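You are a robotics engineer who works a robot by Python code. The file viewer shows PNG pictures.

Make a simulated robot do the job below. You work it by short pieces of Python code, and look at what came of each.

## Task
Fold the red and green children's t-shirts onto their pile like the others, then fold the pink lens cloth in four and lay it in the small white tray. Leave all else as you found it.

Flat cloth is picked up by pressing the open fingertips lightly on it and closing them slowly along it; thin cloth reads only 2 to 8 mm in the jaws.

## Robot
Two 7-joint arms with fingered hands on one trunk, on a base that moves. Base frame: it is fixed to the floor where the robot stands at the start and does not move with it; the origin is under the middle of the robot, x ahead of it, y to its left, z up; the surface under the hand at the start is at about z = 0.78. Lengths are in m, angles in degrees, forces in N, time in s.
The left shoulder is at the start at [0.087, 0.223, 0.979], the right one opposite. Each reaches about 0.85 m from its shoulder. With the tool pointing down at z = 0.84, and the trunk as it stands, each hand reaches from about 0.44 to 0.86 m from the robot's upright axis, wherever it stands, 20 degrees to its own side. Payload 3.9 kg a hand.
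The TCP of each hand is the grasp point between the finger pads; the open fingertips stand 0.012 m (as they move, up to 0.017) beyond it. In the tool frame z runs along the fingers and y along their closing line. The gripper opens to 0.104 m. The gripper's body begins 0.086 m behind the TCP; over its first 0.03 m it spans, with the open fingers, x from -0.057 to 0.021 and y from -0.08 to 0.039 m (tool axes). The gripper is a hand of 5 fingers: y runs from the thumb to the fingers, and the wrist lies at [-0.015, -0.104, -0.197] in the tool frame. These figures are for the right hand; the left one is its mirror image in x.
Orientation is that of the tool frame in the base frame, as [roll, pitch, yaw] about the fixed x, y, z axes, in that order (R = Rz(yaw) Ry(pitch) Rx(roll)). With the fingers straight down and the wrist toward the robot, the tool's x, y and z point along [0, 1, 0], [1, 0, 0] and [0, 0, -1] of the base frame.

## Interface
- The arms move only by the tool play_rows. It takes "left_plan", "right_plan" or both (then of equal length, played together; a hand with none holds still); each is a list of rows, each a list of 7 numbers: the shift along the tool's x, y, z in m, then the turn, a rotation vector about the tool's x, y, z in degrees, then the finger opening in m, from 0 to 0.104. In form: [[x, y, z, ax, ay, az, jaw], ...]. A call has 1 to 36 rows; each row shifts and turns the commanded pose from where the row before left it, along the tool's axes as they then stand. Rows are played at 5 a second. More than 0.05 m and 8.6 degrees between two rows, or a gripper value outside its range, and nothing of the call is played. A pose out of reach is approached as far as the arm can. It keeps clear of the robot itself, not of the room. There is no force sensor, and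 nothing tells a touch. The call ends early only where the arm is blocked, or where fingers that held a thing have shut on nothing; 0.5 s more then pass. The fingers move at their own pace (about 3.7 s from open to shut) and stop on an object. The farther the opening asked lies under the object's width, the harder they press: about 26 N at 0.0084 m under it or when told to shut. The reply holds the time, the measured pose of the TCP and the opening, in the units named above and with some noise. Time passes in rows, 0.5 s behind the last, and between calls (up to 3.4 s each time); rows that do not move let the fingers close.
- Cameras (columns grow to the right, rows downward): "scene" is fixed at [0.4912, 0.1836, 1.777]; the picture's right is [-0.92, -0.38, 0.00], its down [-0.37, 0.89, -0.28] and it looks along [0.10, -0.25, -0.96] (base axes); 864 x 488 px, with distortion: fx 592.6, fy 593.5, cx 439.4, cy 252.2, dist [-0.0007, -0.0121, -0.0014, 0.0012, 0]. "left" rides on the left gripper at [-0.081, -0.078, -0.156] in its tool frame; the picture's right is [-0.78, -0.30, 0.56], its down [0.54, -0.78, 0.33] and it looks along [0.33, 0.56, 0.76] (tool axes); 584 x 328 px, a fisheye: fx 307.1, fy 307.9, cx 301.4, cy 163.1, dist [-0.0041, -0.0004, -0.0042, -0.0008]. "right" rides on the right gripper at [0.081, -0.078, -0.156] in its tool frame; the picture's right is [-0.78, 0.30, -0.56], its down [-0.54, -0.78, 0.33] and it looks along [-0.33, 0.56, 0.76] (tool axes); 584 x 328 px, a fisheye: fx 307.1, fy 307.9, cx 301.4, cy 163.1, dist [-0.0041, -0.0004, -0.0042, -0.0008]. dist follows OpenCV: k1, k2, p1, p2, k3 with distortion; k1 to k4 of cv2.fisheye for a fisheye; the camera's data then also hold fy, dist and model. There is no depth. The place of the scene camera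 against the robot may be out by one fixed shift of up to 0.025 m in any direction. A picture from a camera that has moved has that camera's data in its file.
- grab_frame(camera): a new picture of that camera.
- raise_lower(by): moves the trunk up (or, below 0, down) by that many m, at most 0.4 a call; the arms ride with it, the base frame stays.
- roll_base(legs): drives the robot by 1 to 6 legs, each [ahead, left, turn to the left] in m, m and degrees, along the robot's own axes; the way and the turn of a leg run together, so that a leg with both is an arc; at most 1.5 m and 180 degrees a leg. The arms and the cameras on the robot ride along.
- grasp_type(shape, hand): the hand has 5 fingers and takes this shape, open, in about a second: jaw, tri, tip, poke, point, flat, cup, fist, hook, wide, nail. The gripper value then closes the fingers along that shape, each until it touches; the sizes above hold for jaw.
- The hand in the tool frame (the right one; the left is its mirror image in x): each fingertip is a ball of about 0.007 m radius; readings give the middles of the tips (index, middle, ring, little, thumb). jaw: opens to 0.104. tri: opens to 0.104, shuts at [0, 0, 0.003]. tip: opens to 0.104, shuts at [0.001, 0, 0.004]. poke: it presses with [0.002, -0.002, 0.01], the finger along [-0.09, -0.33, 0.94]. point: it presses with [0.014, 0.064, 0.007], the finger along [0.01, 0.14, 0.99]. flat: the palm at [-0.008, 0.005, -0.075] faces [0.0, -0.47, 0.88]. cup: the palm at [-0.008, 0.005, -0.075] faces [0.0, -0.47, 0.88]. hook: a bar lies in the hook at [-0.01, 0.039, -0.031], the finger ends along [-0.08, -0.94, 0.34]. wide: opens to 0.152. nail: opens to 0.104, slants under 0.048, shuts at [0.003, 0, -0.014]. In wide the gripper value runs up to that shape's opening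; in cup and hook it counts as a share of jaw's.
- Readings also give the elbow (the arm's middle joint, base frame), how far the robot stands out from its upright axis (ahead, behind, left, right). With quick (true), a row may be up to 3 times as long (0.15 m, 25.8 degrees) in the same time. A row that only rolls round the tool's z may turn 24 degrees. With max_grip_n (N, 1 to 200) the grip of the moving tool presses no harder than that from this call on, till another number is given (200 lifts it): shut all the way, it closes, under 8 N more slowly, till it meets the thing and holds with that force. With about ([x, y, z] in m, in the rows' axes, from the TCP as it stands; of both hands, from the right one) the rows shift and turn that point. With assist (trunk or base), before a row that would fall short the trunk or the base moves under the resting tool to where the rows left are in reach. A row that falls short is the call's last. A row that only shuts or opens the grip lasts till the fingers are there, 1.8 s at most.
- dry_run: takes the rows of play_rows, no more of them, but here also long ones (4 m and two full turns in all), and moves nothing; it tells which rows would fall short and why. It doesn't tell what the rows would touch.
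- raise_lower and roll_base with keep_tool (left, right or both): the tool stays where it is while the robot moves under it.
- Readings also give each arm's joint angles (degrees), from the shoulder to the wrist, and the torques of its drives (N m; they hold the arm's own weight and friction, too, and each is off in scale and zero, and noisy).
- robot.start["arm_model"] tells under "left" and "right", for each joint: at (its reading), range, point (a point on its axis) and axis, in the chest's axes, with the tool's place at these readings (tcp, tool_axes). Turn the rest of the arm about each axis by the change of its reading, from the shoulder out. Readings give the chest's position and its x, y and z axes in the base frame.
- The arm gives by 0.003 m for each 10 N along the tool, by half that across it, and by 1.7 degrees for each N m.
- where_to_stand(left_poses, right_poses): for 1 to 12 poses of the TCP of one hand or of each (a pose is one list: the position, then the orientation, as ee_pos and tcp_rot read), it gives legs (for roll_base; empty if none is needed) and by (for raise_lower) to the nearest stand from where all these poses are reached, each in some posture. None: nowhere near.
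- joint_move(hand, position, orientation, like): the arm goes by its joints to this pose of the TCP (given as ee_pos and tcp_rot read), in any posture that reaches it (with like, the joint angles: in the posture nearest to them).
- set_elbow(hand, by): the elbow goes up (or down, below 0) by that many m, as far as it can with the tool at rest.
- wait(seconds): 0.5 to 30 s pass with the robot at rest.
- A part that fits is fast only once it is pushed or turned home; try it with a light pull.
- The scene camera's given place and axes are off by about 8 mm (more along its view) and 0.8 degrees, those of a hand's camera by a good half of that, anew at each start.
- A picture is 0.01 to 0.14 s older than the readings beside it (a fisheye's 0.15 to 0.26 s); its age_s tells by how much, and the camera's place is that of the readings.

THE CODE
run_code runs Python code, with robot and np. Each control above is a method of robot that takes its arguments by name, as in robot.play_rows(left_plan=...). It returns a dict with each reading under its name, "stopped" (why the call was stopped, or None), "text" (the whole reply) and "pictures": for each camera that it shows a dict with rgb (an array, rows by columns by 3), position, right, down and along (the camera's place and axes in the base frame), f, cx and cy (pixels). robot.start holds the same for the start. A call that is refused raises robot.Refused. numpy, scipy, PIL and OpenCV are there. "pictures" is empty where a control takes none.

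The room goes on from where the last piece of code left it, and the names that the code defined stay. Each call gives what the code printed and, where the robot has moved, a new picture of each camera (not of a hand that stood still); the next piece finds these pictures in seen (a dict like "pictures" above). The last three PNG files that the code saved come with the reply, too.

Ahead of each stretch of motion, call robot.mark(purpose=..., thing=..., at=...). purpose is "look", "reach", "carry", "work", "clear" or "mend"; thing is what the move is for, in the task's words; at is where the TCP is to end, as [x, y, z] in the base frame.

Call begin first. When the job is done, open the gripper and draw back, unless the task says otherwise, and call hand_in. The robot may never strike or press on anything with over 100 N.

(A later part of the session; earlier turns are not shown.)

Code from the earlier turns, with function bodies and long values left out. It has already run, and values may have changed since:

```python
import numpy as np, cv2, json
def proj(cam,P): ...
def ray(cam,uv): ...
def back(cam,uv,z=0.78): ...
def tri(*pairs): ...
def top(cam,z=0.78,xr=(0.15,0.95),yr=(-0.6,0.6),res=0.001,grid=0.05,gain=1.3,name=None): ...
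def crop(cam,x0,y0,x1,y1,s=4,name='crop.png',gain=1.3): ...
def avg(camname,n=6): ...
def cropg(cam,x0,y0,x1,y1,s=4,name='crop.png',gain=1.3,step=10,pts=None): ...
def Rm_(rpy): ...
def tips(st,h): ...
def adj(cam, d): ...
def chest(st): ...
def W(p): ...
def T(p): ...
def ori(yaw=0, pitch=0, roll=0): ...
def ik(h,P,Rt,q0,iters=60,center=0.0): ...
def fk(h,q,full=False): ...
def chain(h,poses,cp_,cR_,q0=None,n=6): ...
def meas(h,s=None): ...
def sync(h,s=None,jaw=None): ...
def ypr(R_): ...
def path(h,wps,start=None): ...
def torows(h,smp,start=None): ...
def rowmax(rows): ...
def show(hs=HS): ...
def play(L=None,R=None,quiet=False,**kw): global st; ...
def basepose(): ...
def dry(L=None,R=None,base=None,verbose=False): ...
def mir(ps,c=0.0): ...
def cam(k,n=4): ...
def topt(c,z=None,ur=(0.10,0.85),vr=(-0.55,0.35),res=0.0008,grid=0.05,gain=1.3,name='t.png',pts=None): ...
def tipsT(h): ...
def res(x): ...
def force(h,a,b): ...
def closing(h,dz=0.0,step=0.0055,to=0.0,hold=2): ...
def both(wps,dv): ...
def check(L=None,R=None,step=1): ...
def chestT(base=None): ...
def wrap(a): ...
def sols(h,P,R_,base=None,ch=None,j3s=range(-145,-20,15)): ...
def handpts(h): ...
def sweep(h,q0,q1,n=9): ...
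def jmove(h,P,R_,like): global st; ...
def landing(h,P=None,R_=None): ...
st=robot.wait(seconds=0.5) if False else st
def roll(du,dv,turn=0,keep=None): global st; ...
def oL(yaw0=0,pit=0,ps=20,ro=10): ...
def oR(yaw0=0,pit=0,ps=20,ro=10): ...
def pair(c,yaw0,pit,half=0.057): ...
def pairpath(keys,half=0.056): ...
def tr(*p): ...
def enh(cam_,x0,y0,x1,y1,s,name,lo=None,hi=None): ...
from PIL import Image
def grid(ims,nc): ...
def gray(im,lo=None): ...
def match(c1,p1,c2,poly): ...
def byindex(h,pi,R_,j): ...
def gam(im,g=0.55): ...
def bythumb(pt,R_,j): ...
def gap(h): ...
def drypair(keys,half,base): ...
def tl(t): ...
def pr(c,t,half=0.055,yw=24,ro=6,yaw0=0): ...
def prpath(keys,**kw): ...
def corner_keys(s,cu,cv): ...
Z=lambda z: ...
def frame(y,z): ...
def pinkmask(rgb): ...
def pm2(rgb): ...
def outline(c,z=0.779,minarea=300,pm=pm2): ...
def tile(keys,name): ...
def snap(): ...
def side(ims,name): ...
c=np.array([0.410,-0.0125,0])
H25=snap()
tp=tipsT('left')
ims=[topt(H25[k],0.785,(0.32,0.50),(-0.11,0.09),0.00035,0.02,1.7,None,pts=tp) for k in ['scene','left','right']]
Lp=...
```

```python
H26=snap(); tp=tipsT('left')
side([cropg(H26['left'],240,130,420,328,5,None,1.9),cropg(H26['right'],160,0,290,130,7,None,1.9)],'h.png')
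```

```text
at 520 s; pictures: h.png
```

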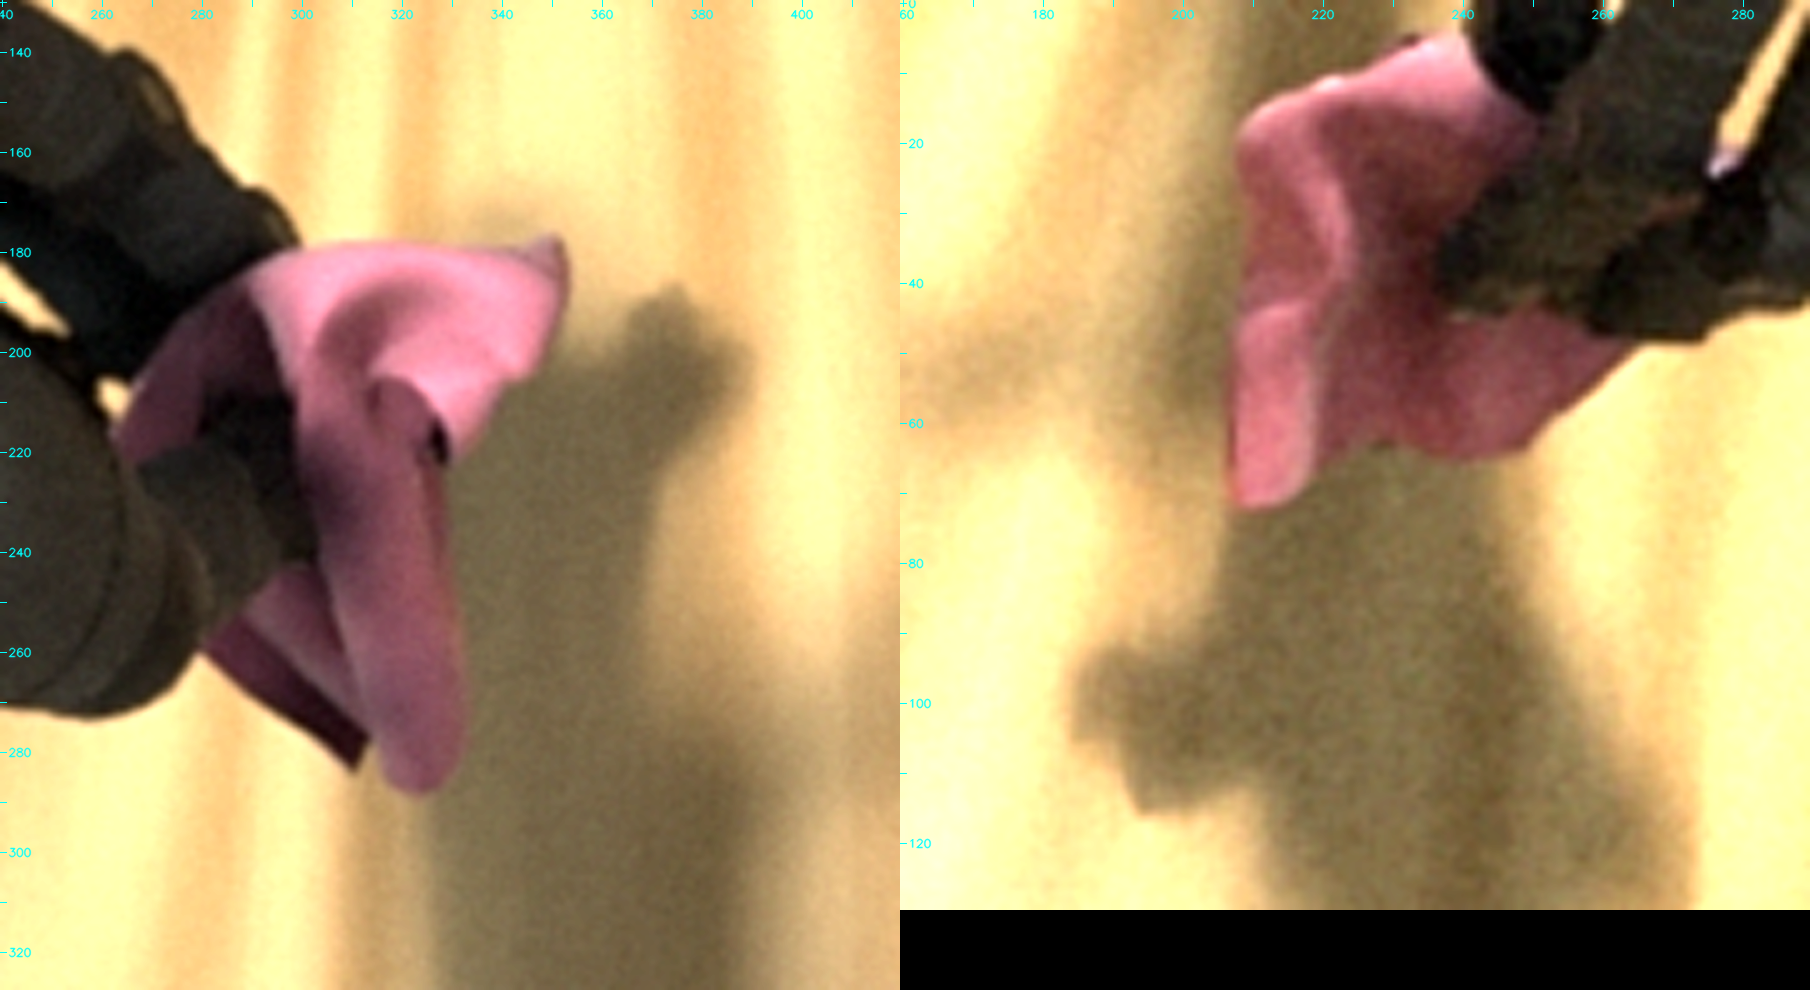

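```python
L_,R_=H26['left'],H26['right']
for nm,a,b in [('Rend',(351,178),(212,72)),('kink',(351,188),(208,19)),('top',(292,184),(238,5))]:
    print(nm,np.round(tr((L_,a),(R_,b)),4))
p,Rr=meas('left')
def totool(P): return np.round(Rr.T@(np.array(P)-p),3)
for nm,px in [('Lend',(323,288)),('inner',(311,284)),('inner2',(280,260))]:
    print(nm,[ (z,np.round(T(np.ravel(back(L_,px,z))),3),totool(T(np.ravel(back(L_,px,z))))) for z in (0.84,0.83,0.82,0.81)])
print(np.round(tp,4))
for pt in (30,40,45):
    dry(L=[([0.55,0.08,0.88],ori(-45,15,0)),([0.70,0.18,0.87],ori(-12,pt,0)),([0.75,0.197,0.835],ori(-5,pt,0)),([0.69,0.2,0.805],ori(-5,pt,0))])
```

```text
[ 0.4115 -0.0466  0.8312] [[-0.7, 0.1], [-0.5, 0.0]]
Rend [ 0.4115 -0.0466  0.8312]
[ 0.3905 -0.0183  0.8674] [[2.1, -0.4], [1.4, -0.1]]
kink [ 0.3905 -0.0183  0.8674]
[ 0.4104 -0.0147  0.8936] [[7.1, -0.9], [4.5, -0.9]]
top [ 0.4104 -0.0147  0.8936]
Lend [(0.84, array([0.427, 0.035, 0.84 ]), array([ 0.015, -0.04 ,  0.023])), (0.83, array([0.433, 0.034, 0.83 ]), array([ 0.021, -0.038,  0.034])), (0.82, array([0.44 , 0.032, 0.82 ]), array([ 0.026, -0.036,  0.044])), (0.81, array([0.446, 0.031, 0.81 ]), array([ 0.032, -0.034,  0.055]))]
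inner [(0.84, array([0.437, 0.032, 0.84 ]), array([ 0.023, -0.034,  0.024])), (0.83, array([0.444, 0.03 , 0.83 ]), array([ 0.029, -0.031,  0.035])), (0.82, array([0.451, 0.029, 0.82 ]), array([ 0.036, -0.029,  0.045])), (0.81, array([0.458, 0.027, 0.81 ]), array([ 0.042, -0.026,  0.056]))]
inner2 [(0.84, array([0.466, 0.013, 0.84 ]), array([ 0.045, -0.006,  0.028])), (0.83, array([0.475, 0.01 , 0.83 ]), array([ 0.052, -0.002,  0.039])), (0.82, array([0.484, 0.007, 0.82 ]), array([0.059, 0.002, 0.05 ])), (0.81, array([0.492, 0.004, 0.81 ]), array([0.066, 0.006, 0.06 ]))]
[[ 0.4246 -0.017   0.8679]
 [ 0.4386 -0.0103  0.8679]
 [ 0.4528 -0.0023  0.87  ]
 [ 0.4686  0.0019  0.8814]
 [ 0.4253 -0.0032  0.8687]]
None | every row is in reach
None | every row is in reach
None | every row is in reach
at 520 s; pictures: scene
```

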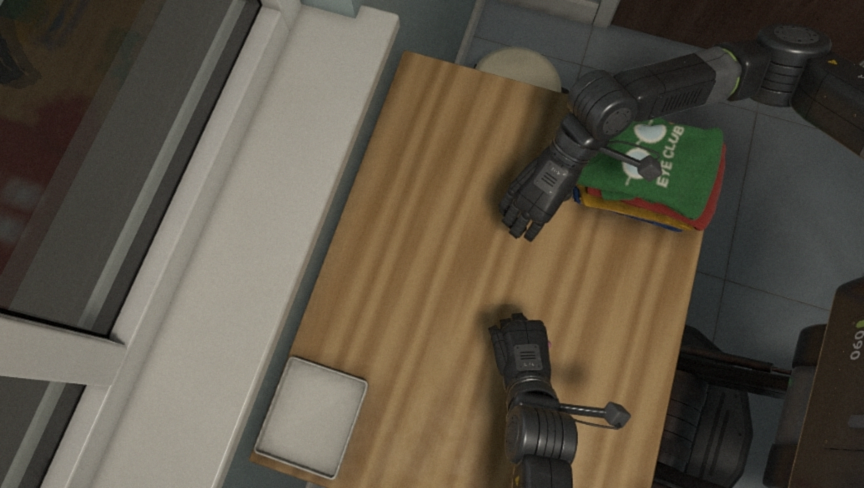

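```python
robot.mark(purpose='carry',thing='pink lens cloth',at=W([0.735,0.188,0.865]).tolist())
Lp=path('left',[(7,(0.51,0.06,0.885),ori(-48,18,0),0.0),(8,(0.66,0.165,0.885),ori(-16,35,0),0.0),(6,(0.735,0.188,0.865),ori(-5,43,0),0.0)])
if check(Lp): play(Lp); print(gap('left')[0])
```

```text
dry: every row is in reach
left pos [0.7355 0.1883 0.8646] ypr [-5.1 42.9 -0.2] err mm [ 0.5  0.3 -0.4] open 0.009 q [ 37  32 -41  70 -29 -20  77] elbow [0.25 0.34 0.98]
t 524.3 stopped None chest [-0.0006, -0.0277, 1.2014]
[0.0125 0.0157]
at 524 s; pictures: scene, left
```

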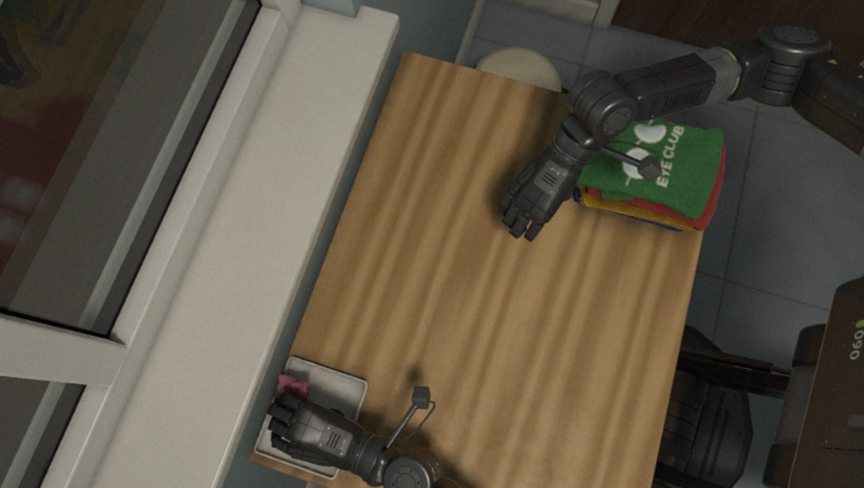

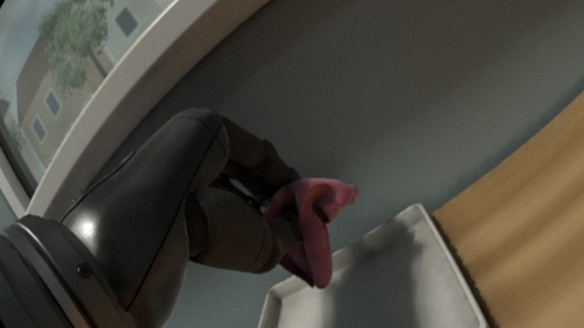

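```python
H27=snap(); tp=tipsT('left'); print(np.round(tp,4))
side([cropg(H27['left'],240,150,500,328,4,None,2.0),cropg(H27['right'],320,0,420,100,7,None,1.6)],'h.png')
cropg(H27['scene'],240,345,380,488,6,'c.png',1.5)
for px in [(418,204),(271,289)]: print(np.round(T(np.ravel(back(H27['left'],px,0.798))),4))
```

```text
[[0.7454 0.1828 0.8707]
 [0.7455 0.1984 0.8698]
 [0.7435 0.2146 0.8699]
 [0.7396 0.2314 0.8801]
 [0.7352 0.1874 0.8651]]
[0.7952 0.1256 0.798 ]
[0.7977 0.2872 0.798 ]
at 524 s; pictures: h.png, c.png
```

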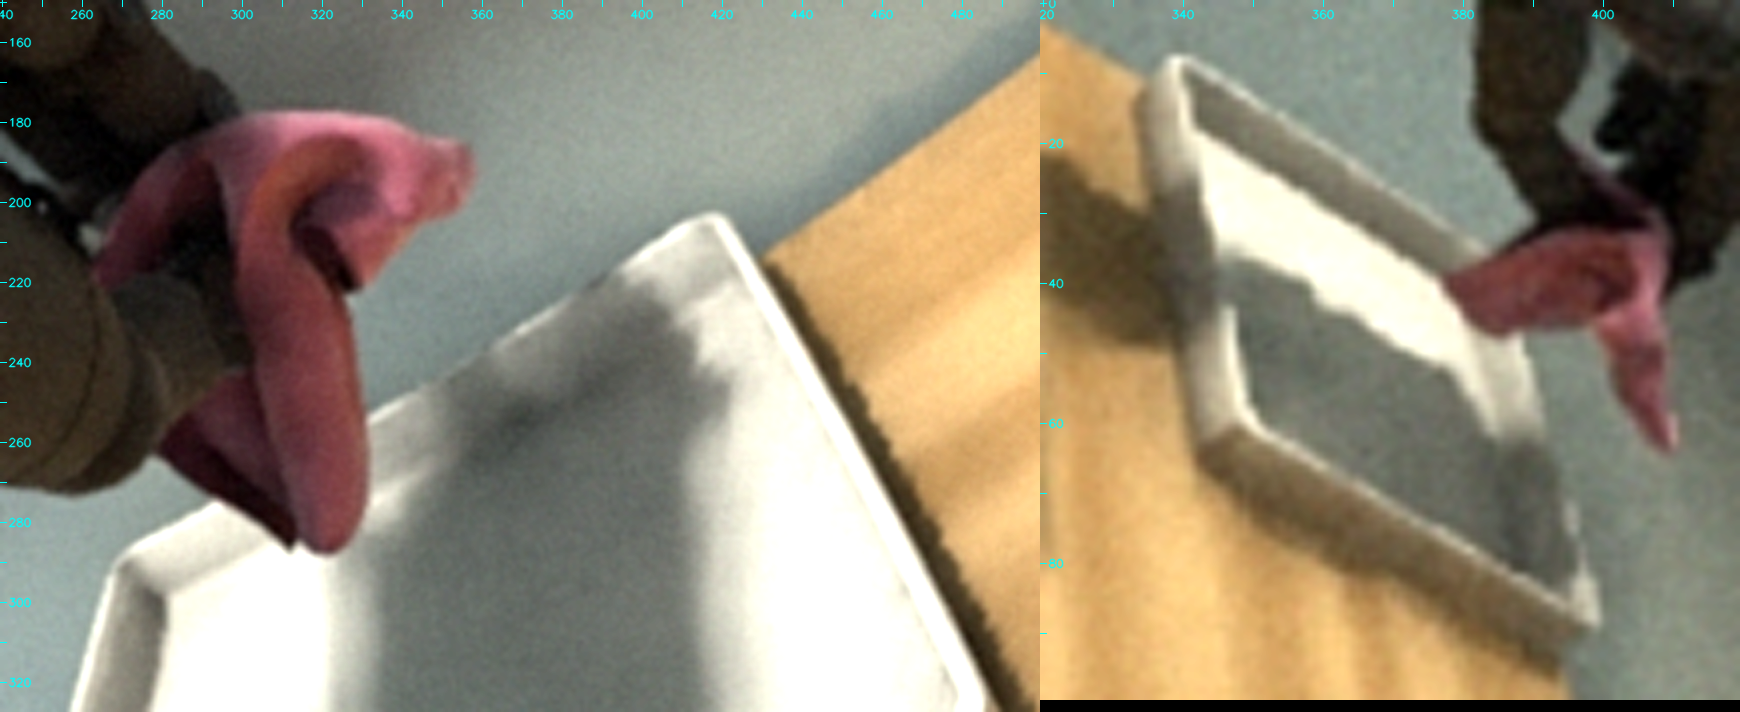

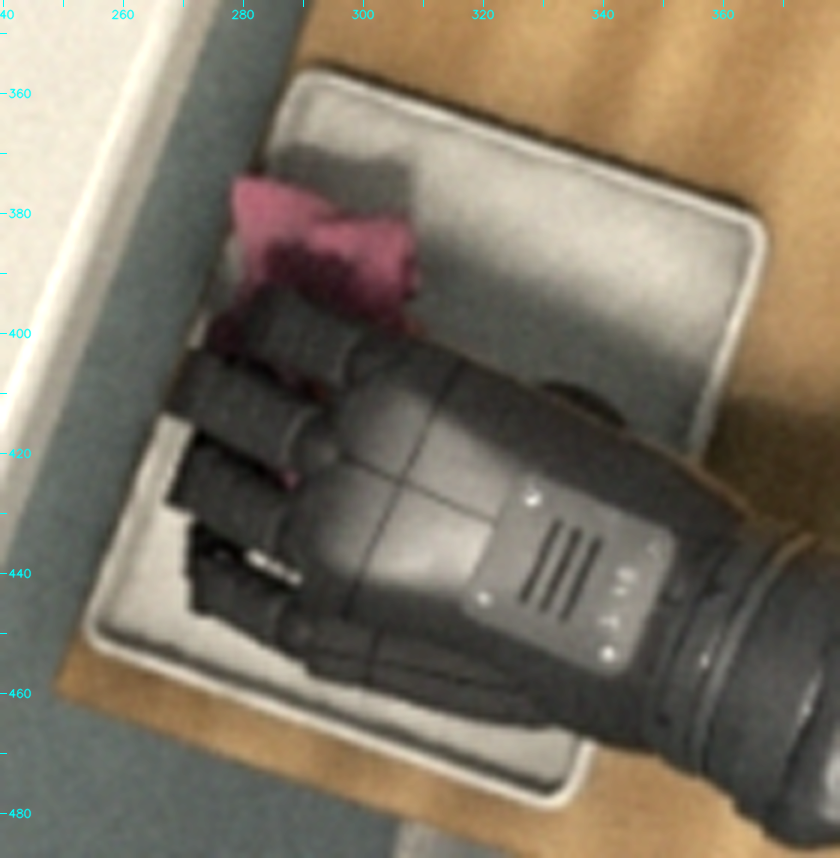

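```python
L_,R_,S_=H27['left'],H27['right'],H27['scene']
p,Rr=meas('left')
for nm,a,b in [('Lend',(322,286),(381,43)),('Rend',(356,190),(410,63)),('kinklow',(328,221),(398,46)),('top',(300,180),(406,33))]:
    P=np.ravel(tr((L_,a),(R_,b))); print(nm,np.round(P,4),totool(P))
for nm,a,b in [('far-right',(418,204),(398.5,88)),('far-left',(271,289),None)]:
    if b: print(nm,np.round(tr((L_,a),(R_,b)),4))
```

```text
[0.7481 0.2178 0.8038] [[1.4, 2.8], [1.1, -0.2]]
Lend [0.7481 0.2178 0.8038] [ 0.031 -0.034  0.051]
[0.7834 0.1586 0.8384] [[4.8, 5.4], [2.4, -1.3]]
Rend [0.7834 0.1586 0.8384] [-0.025  0.019  0.054]
[0.749  0.1809 0.8433] [[5.8, 6.7], [2.7, -1.4]]
kinklow [0.749  0.1809 0.8433] [-0.006 -0.004  0.025]
[0.7217 0.1684 0.8833] [[10.3, 8.2], [2.9, -2.6]]
top [0.7217 0.1684 0.8833] [-0.021  0.004 -0.022]
[0.7894 0.1253 0.7941] [[4.2, 6.2], [3.0, -0.9]]
far-right [0.7894 0.1253 0.7941]
at 524 s; pictures: none, as the robot has not moved
```

```python
robot.mark(purpose='carry',thing='pink lens cloth',at=W([0.703,0.196,0.805]).tolist())
Lp=path('left',[(4,(0.748,0.193,0.838),ori(-3,45,0),0.0),(4,(0.735,0.194,0.821),ori(-2,44,0),0.0),(4,(0.718,0.195,0.811),ori(-2,40,0),0.0),(4,(0.703,0.196,0.805),ori(-2,36,0),0.0)])
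if check(Lp): play(Lp); print(gap('left')[0])
```

```text
dry: every row is in reach
left pos [0.7031 0.1961 0.8053] ypr [-1.9 36.   0.1] err mm [0.1 0.1 0.3] open 0.009 q [ 33  32 -42  71 -25 -25  75] elbow [0.23 0.34 0.97]
t 528.5 stopped None chest [-0.0008, -0.0274, 1.2014]
[0.0125 0.0157]
at 529 s; pictures: scene, left
```

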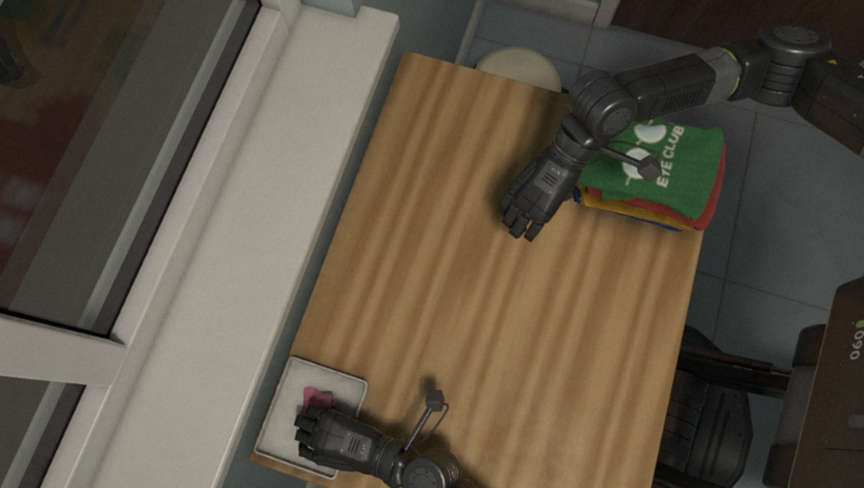

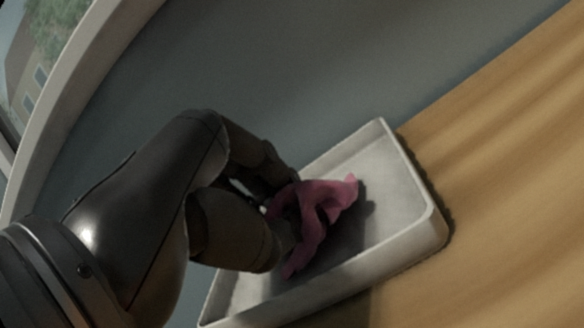

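```python
H28=snap(); tp=tipsT('left'); print(np.round(tp,4))
side([cropg(H28['left'],240,140,420,310,5,None,2.2),cropg(H28['right'],320,0,420,100,8,None,1.7)],'h.png')
cropg(H28['scene'],240,345,380,488,6,'c.png',1.5)
```

```text
[[0.7139 0.1911 0.8101]
 [0.713  0.2066 0.8095]
 [0.7102 0.2227 0.81  ]
 [0.7066 0.2391 0.8209]
 [0.7029 0.1952 0.8058]]
at 529 s; pictures: h.png, c.png
```

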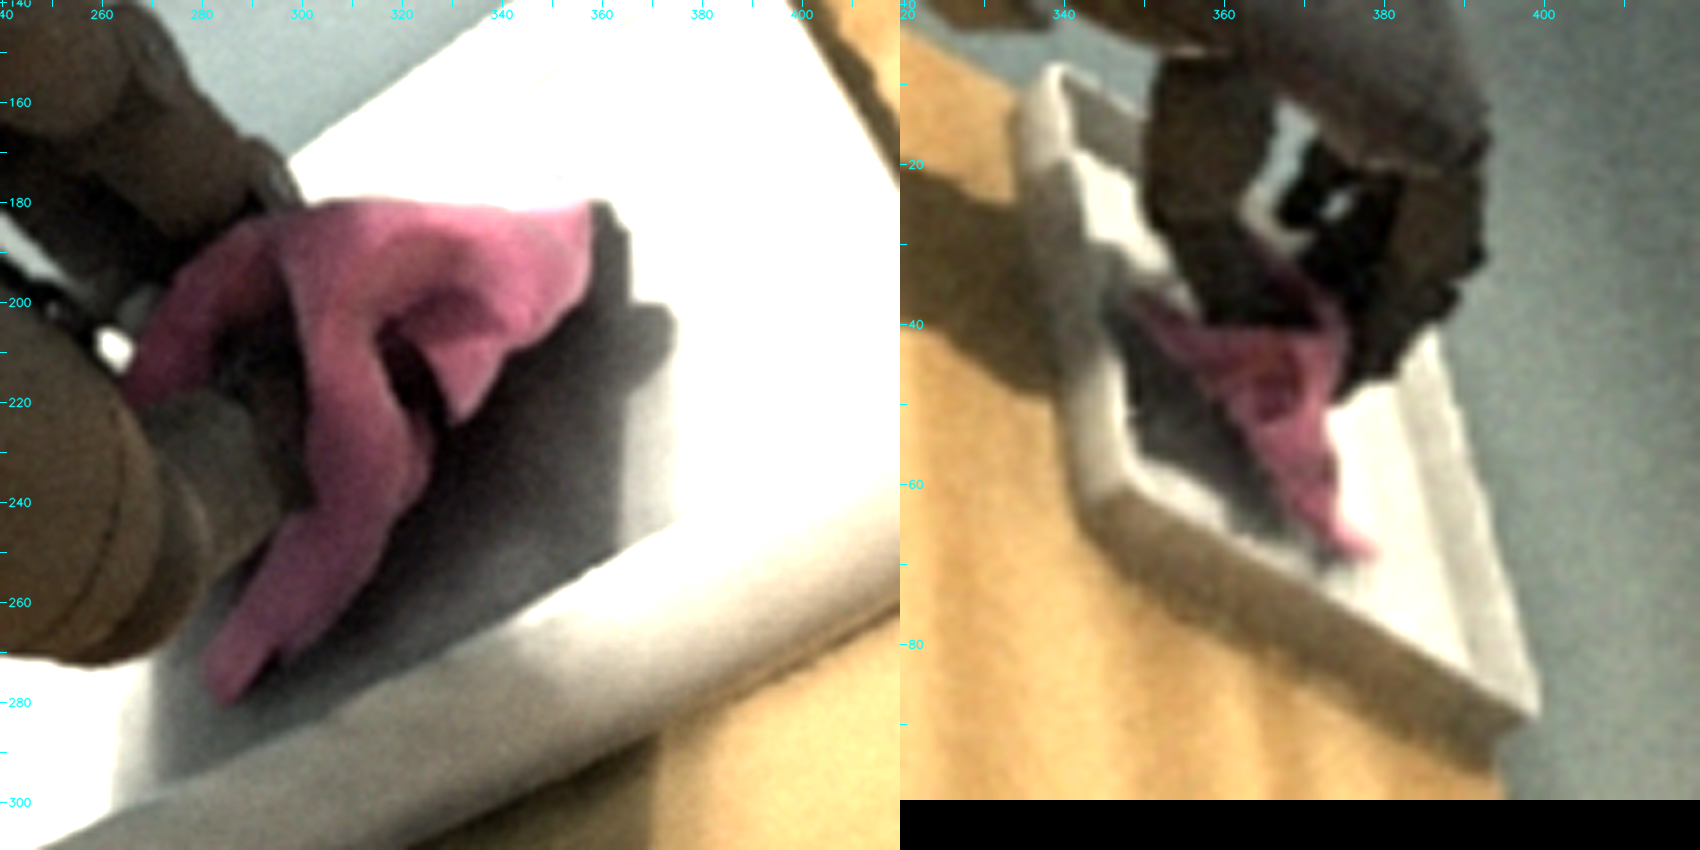

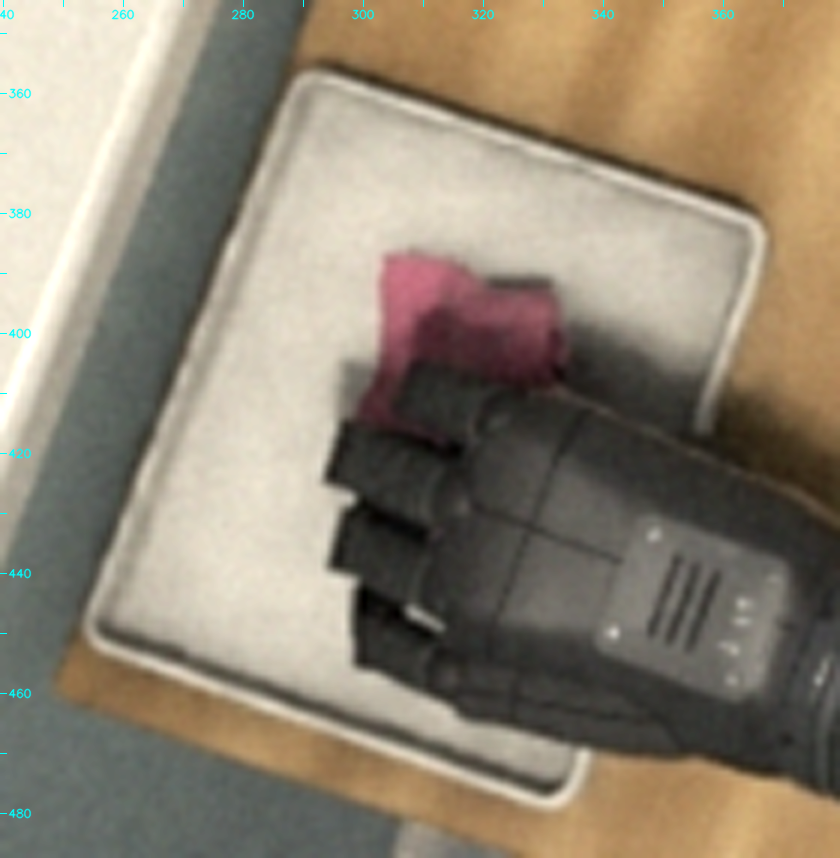

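```python
robot.mark(purpose='mend',thing='pink lens cloth',at=W([0.627,0.198,0.817]).tolist())
Lp=path('left',[(5,(0.700,0.197,0.831),ori(-2,45,0),0.0),(5,(0.662,0.198,0.828),ori(-2,46,0),0.0),(5,(0.630,0.198,0.818),ori(-2,45,0),0.0)])
if check(Lp): play(Lp); print(gap('left')[0])
```

```text
dry: every row is in reach
left pos [0.6295 0.1972 0.8182] ypr [-2.1 45.2 -0.3] err mm [-0.5 -0.8  0.2] open 0.009 q [ 13  31 -27  88 -49 -25  85] elbow [0.14 0.34 0.93]
t 532.4 stopped None chest [-0.0015, -0.0275, 1.2017]
[0.0125 0.0157]
at 532 s; pictures: scene, left
```

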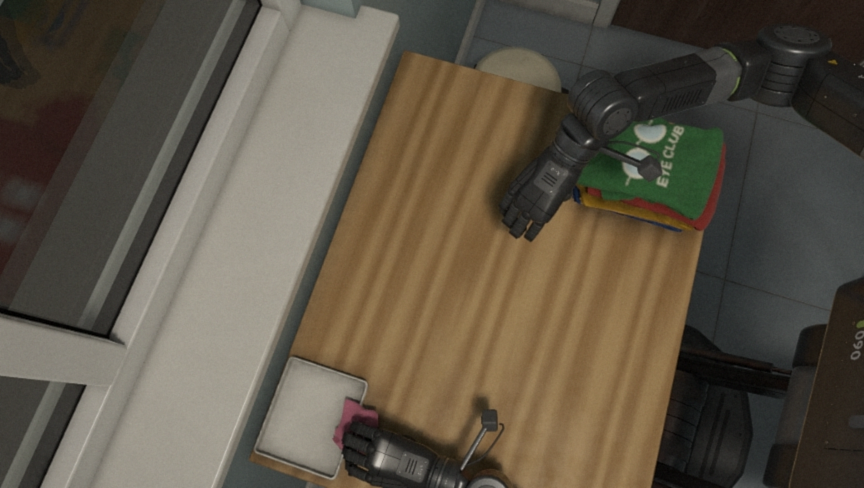

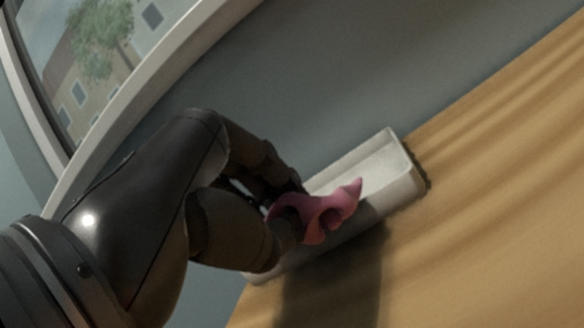

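```python
H29=snap(); tp=tipsT('left'); print(np.round(tp,4))
side([cropg(H29['left'],240,140,420,310,5,None,2.0),cropg(H29['right'],290,0,400,100,8,None,1.7)],'h.png')
cropg(H29['scene'],270,345,410,488,6,'c.png',1.5)
```

```text
[[0.6394 0.1923 0.8247]
 [0.6387 0.2078 0.8238]
 [0.6359 0.2239 0.8237]
 [0.6307 0.2405 0.8336]
 [0.6292 0.1963 0.8187]]
at 532 s; pictures: h.png, c.png
```

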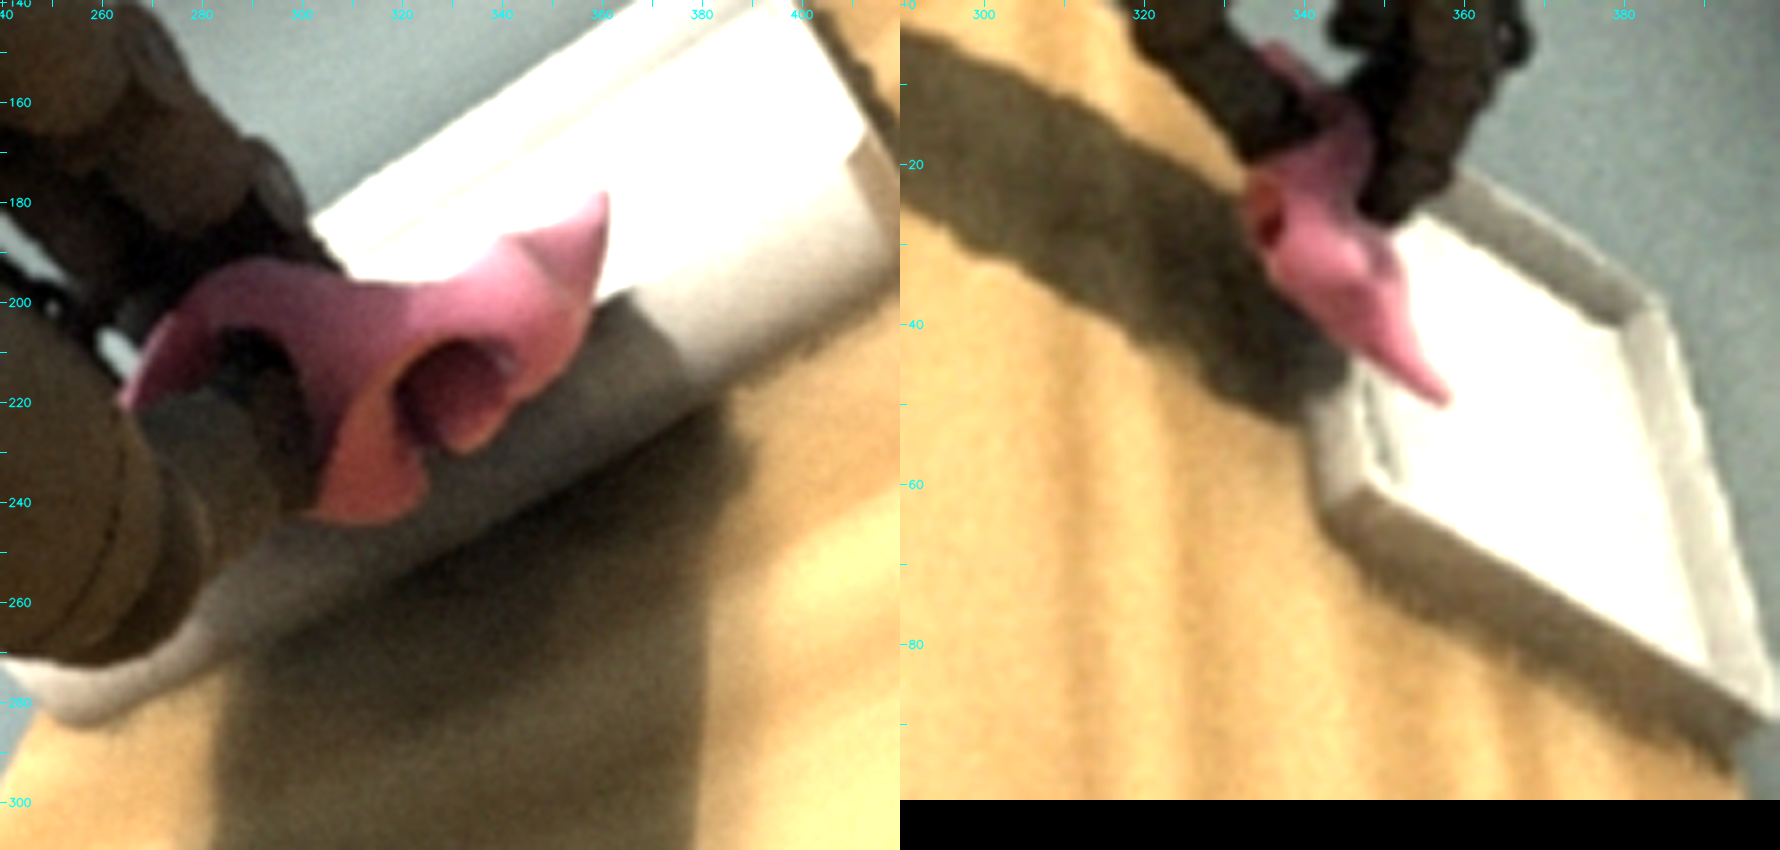

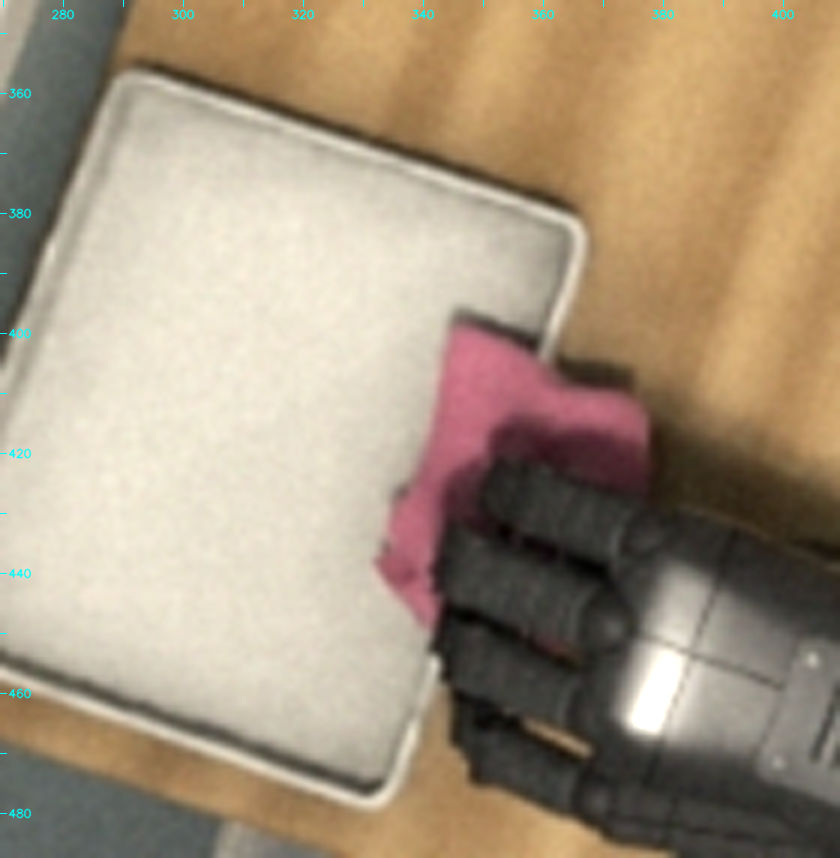

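```python
robot.mark(purpose='carry',thing='pink lens cloth',at=W([0.706,0.196,0.80]).tolist())
Lp=path('left',[(4,(0.655,0.197,0.815),ori(-2,43,0),0.0),(4,(0.683,0.196,0.811),ori(-2,38,0),0.0),(5,(0.706,0.196,0.801),ori(-2,32,0),0.0)])
if check(Lp): play(Lp); print(gap('left')[0])
```

```text
dry: every row is in reach
left pos [0.7058 0.1961 0.8007] ypr [-2.  31.9  0. ] err mm [-0.2  0.1 -0.3] open 0.009 q [ 36  32 -45  69 -14 -27  68] elbow [0.24 0.34 0.98]
t 535.5 stopped None chest [-0.0007, -0.0274, 1.2017]
[0.0125 0.0157]
at 535 s; pictures: scene, left
```

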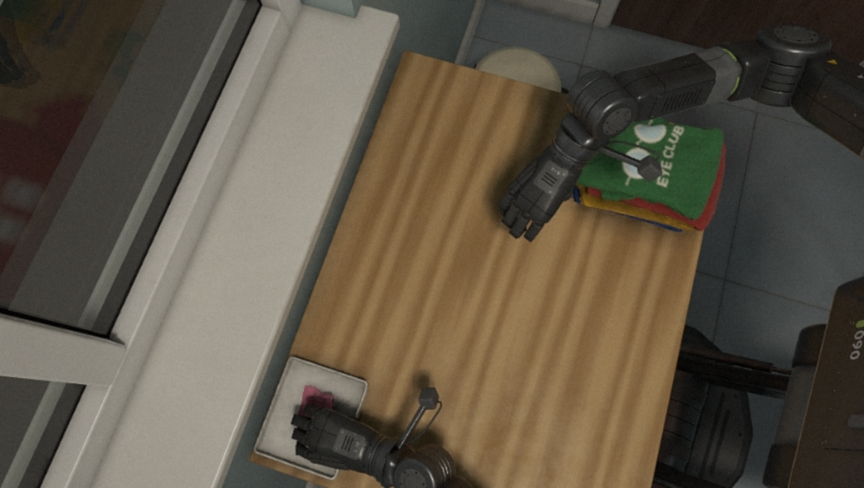

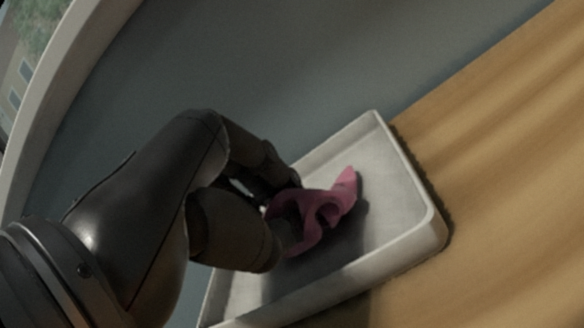

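```python
H30=snap(); tp=tipsT('left'); print(np.round(tp,4))
side([cropg(H30['left'],240,140,420,310,5,None,2.0),cropg(H30['right'],320,0,420,100,8,None,1.7)],'h.png')
cropg(H30['scene'],240,345,380,488,6,'c.png',1.5)
```

```text
[[0.7169 0.1911 0.8047]
 [0.716  0.2067 0.8041]
 [0.7133 0.2228 0.8049]
 [0.7105 0.2392 0.816 ]
 [0.7057 0.1952 0.8012]]
at 535 s; pictures: h.png, c.png
```

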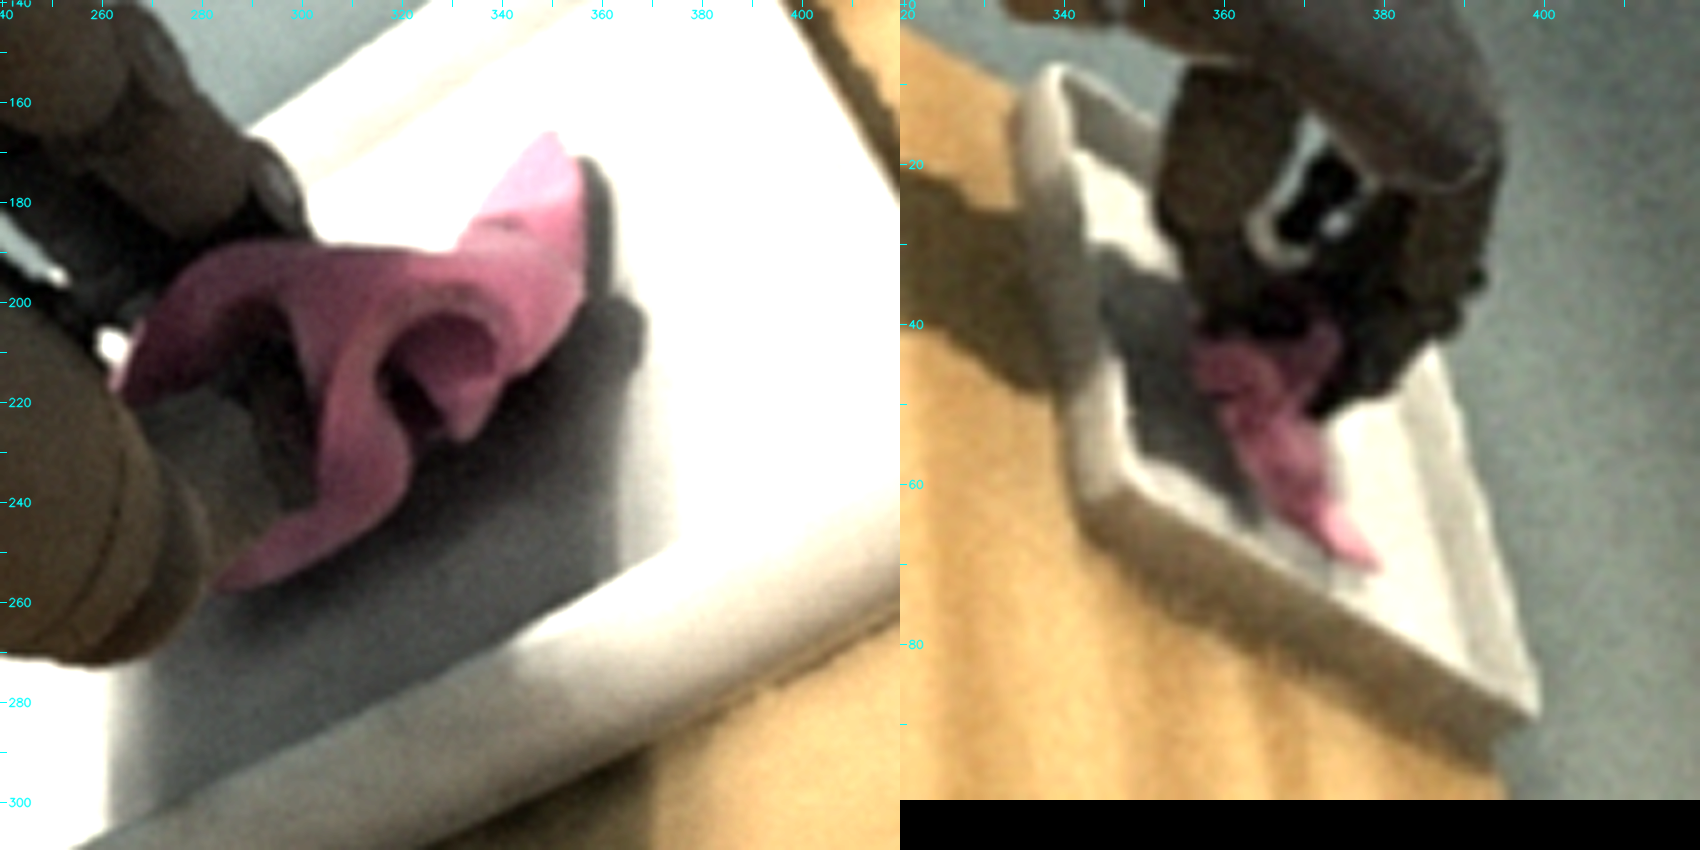

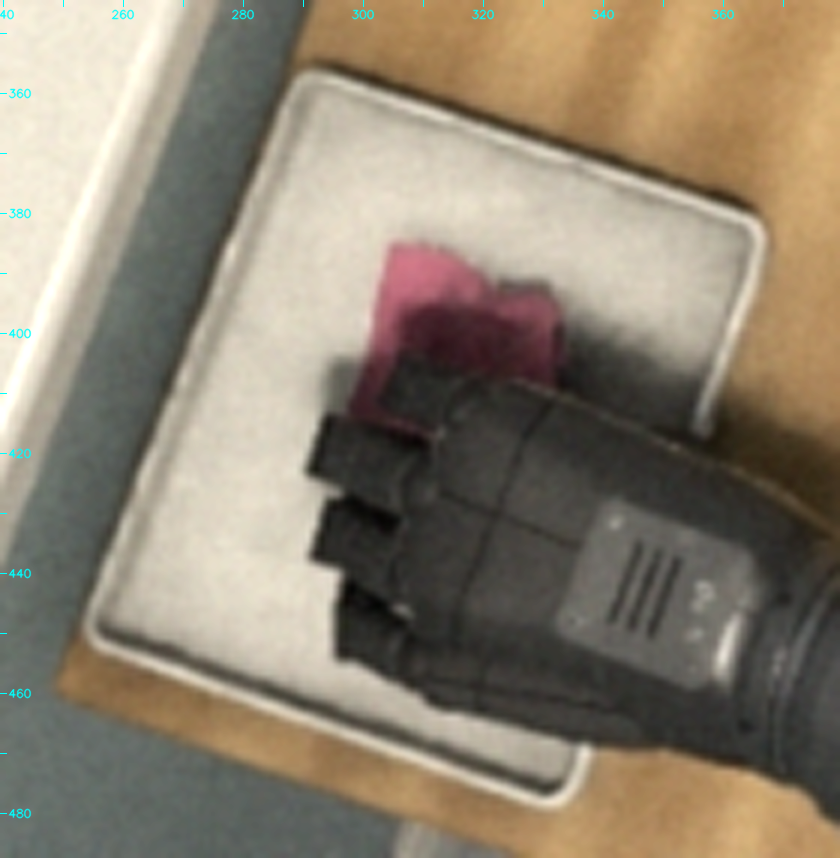

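```python
robot.mark(purpose='mend',thing='pink lens cloth',at=W([0.49,0.12,0.798]).tolist())
Lp=path('left',[(4,(0.685,0.196,0.815),ori(-2,38,0),0.0),(5,(0.625,0.192,0.817),ori(0,42,0),0.0),(4,(0.575,0.175,0.804),ori(4,38,0),0.0),(8,(0.49,0.15,0.798),ori(6,34,0),0.0)])
if check(Lp): play(Lp); print(gap('left')[0])
```

```text
dry: every row is in reach
left pos [0.4886 0.1499 0.7986] ypr [ 5.9 33.8 -0.1] err mm [-1.4 -0.1  0.6] open 0.009 q [ -1  32 -35 113 -41 -55  75] elbow [0.08 0.36 0.92]
t 540.3 stopped None chest [-0.002, -0.0276, 1.201]
[0.0125 0.0159]
at 540 s; pictures: scene, left
```

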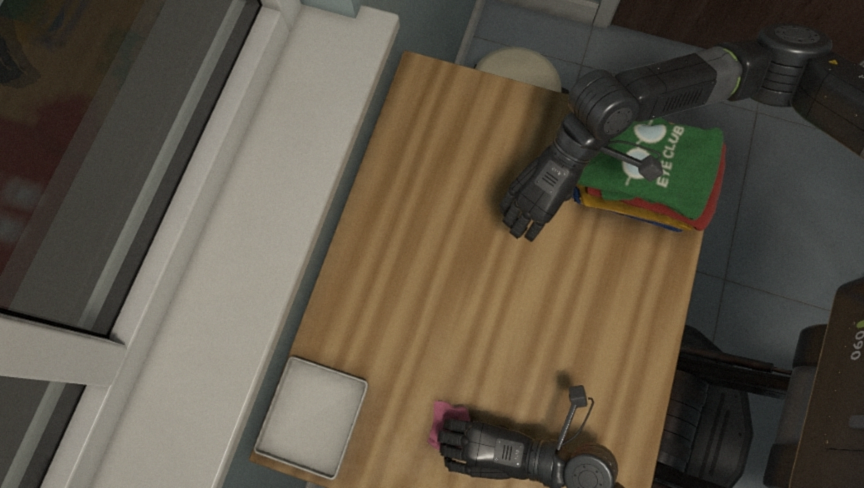

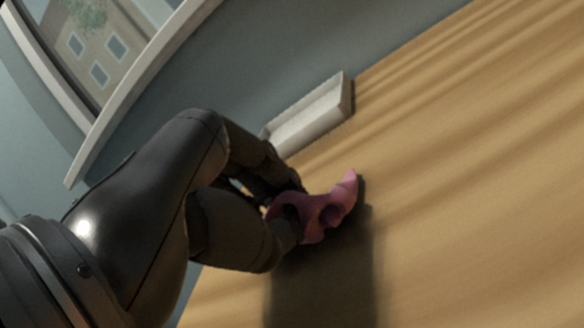

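```python
H31=snap(); tp=tipsT('left'); print(np.round(tp,4))
side([cropg(H31['left'],240,140,420,310,5,None,1.8),cropg(H31['right'],230,0,330,80,9,None,1.6)],'h.png')
cropg(H31['scene'],380,370,500,488,7,'c.png',1.5)
```

```text
[[0.5002 0.1465 0.803 ]
 [0.4972 0.1616 0.8032]
 [0.4922 0.1773 0.803 ]
 [0.4869 0.1932 0.8139]
 [0.4886 0.149  0.7991]]
at 540 s; pictures: h.png, c.png
```

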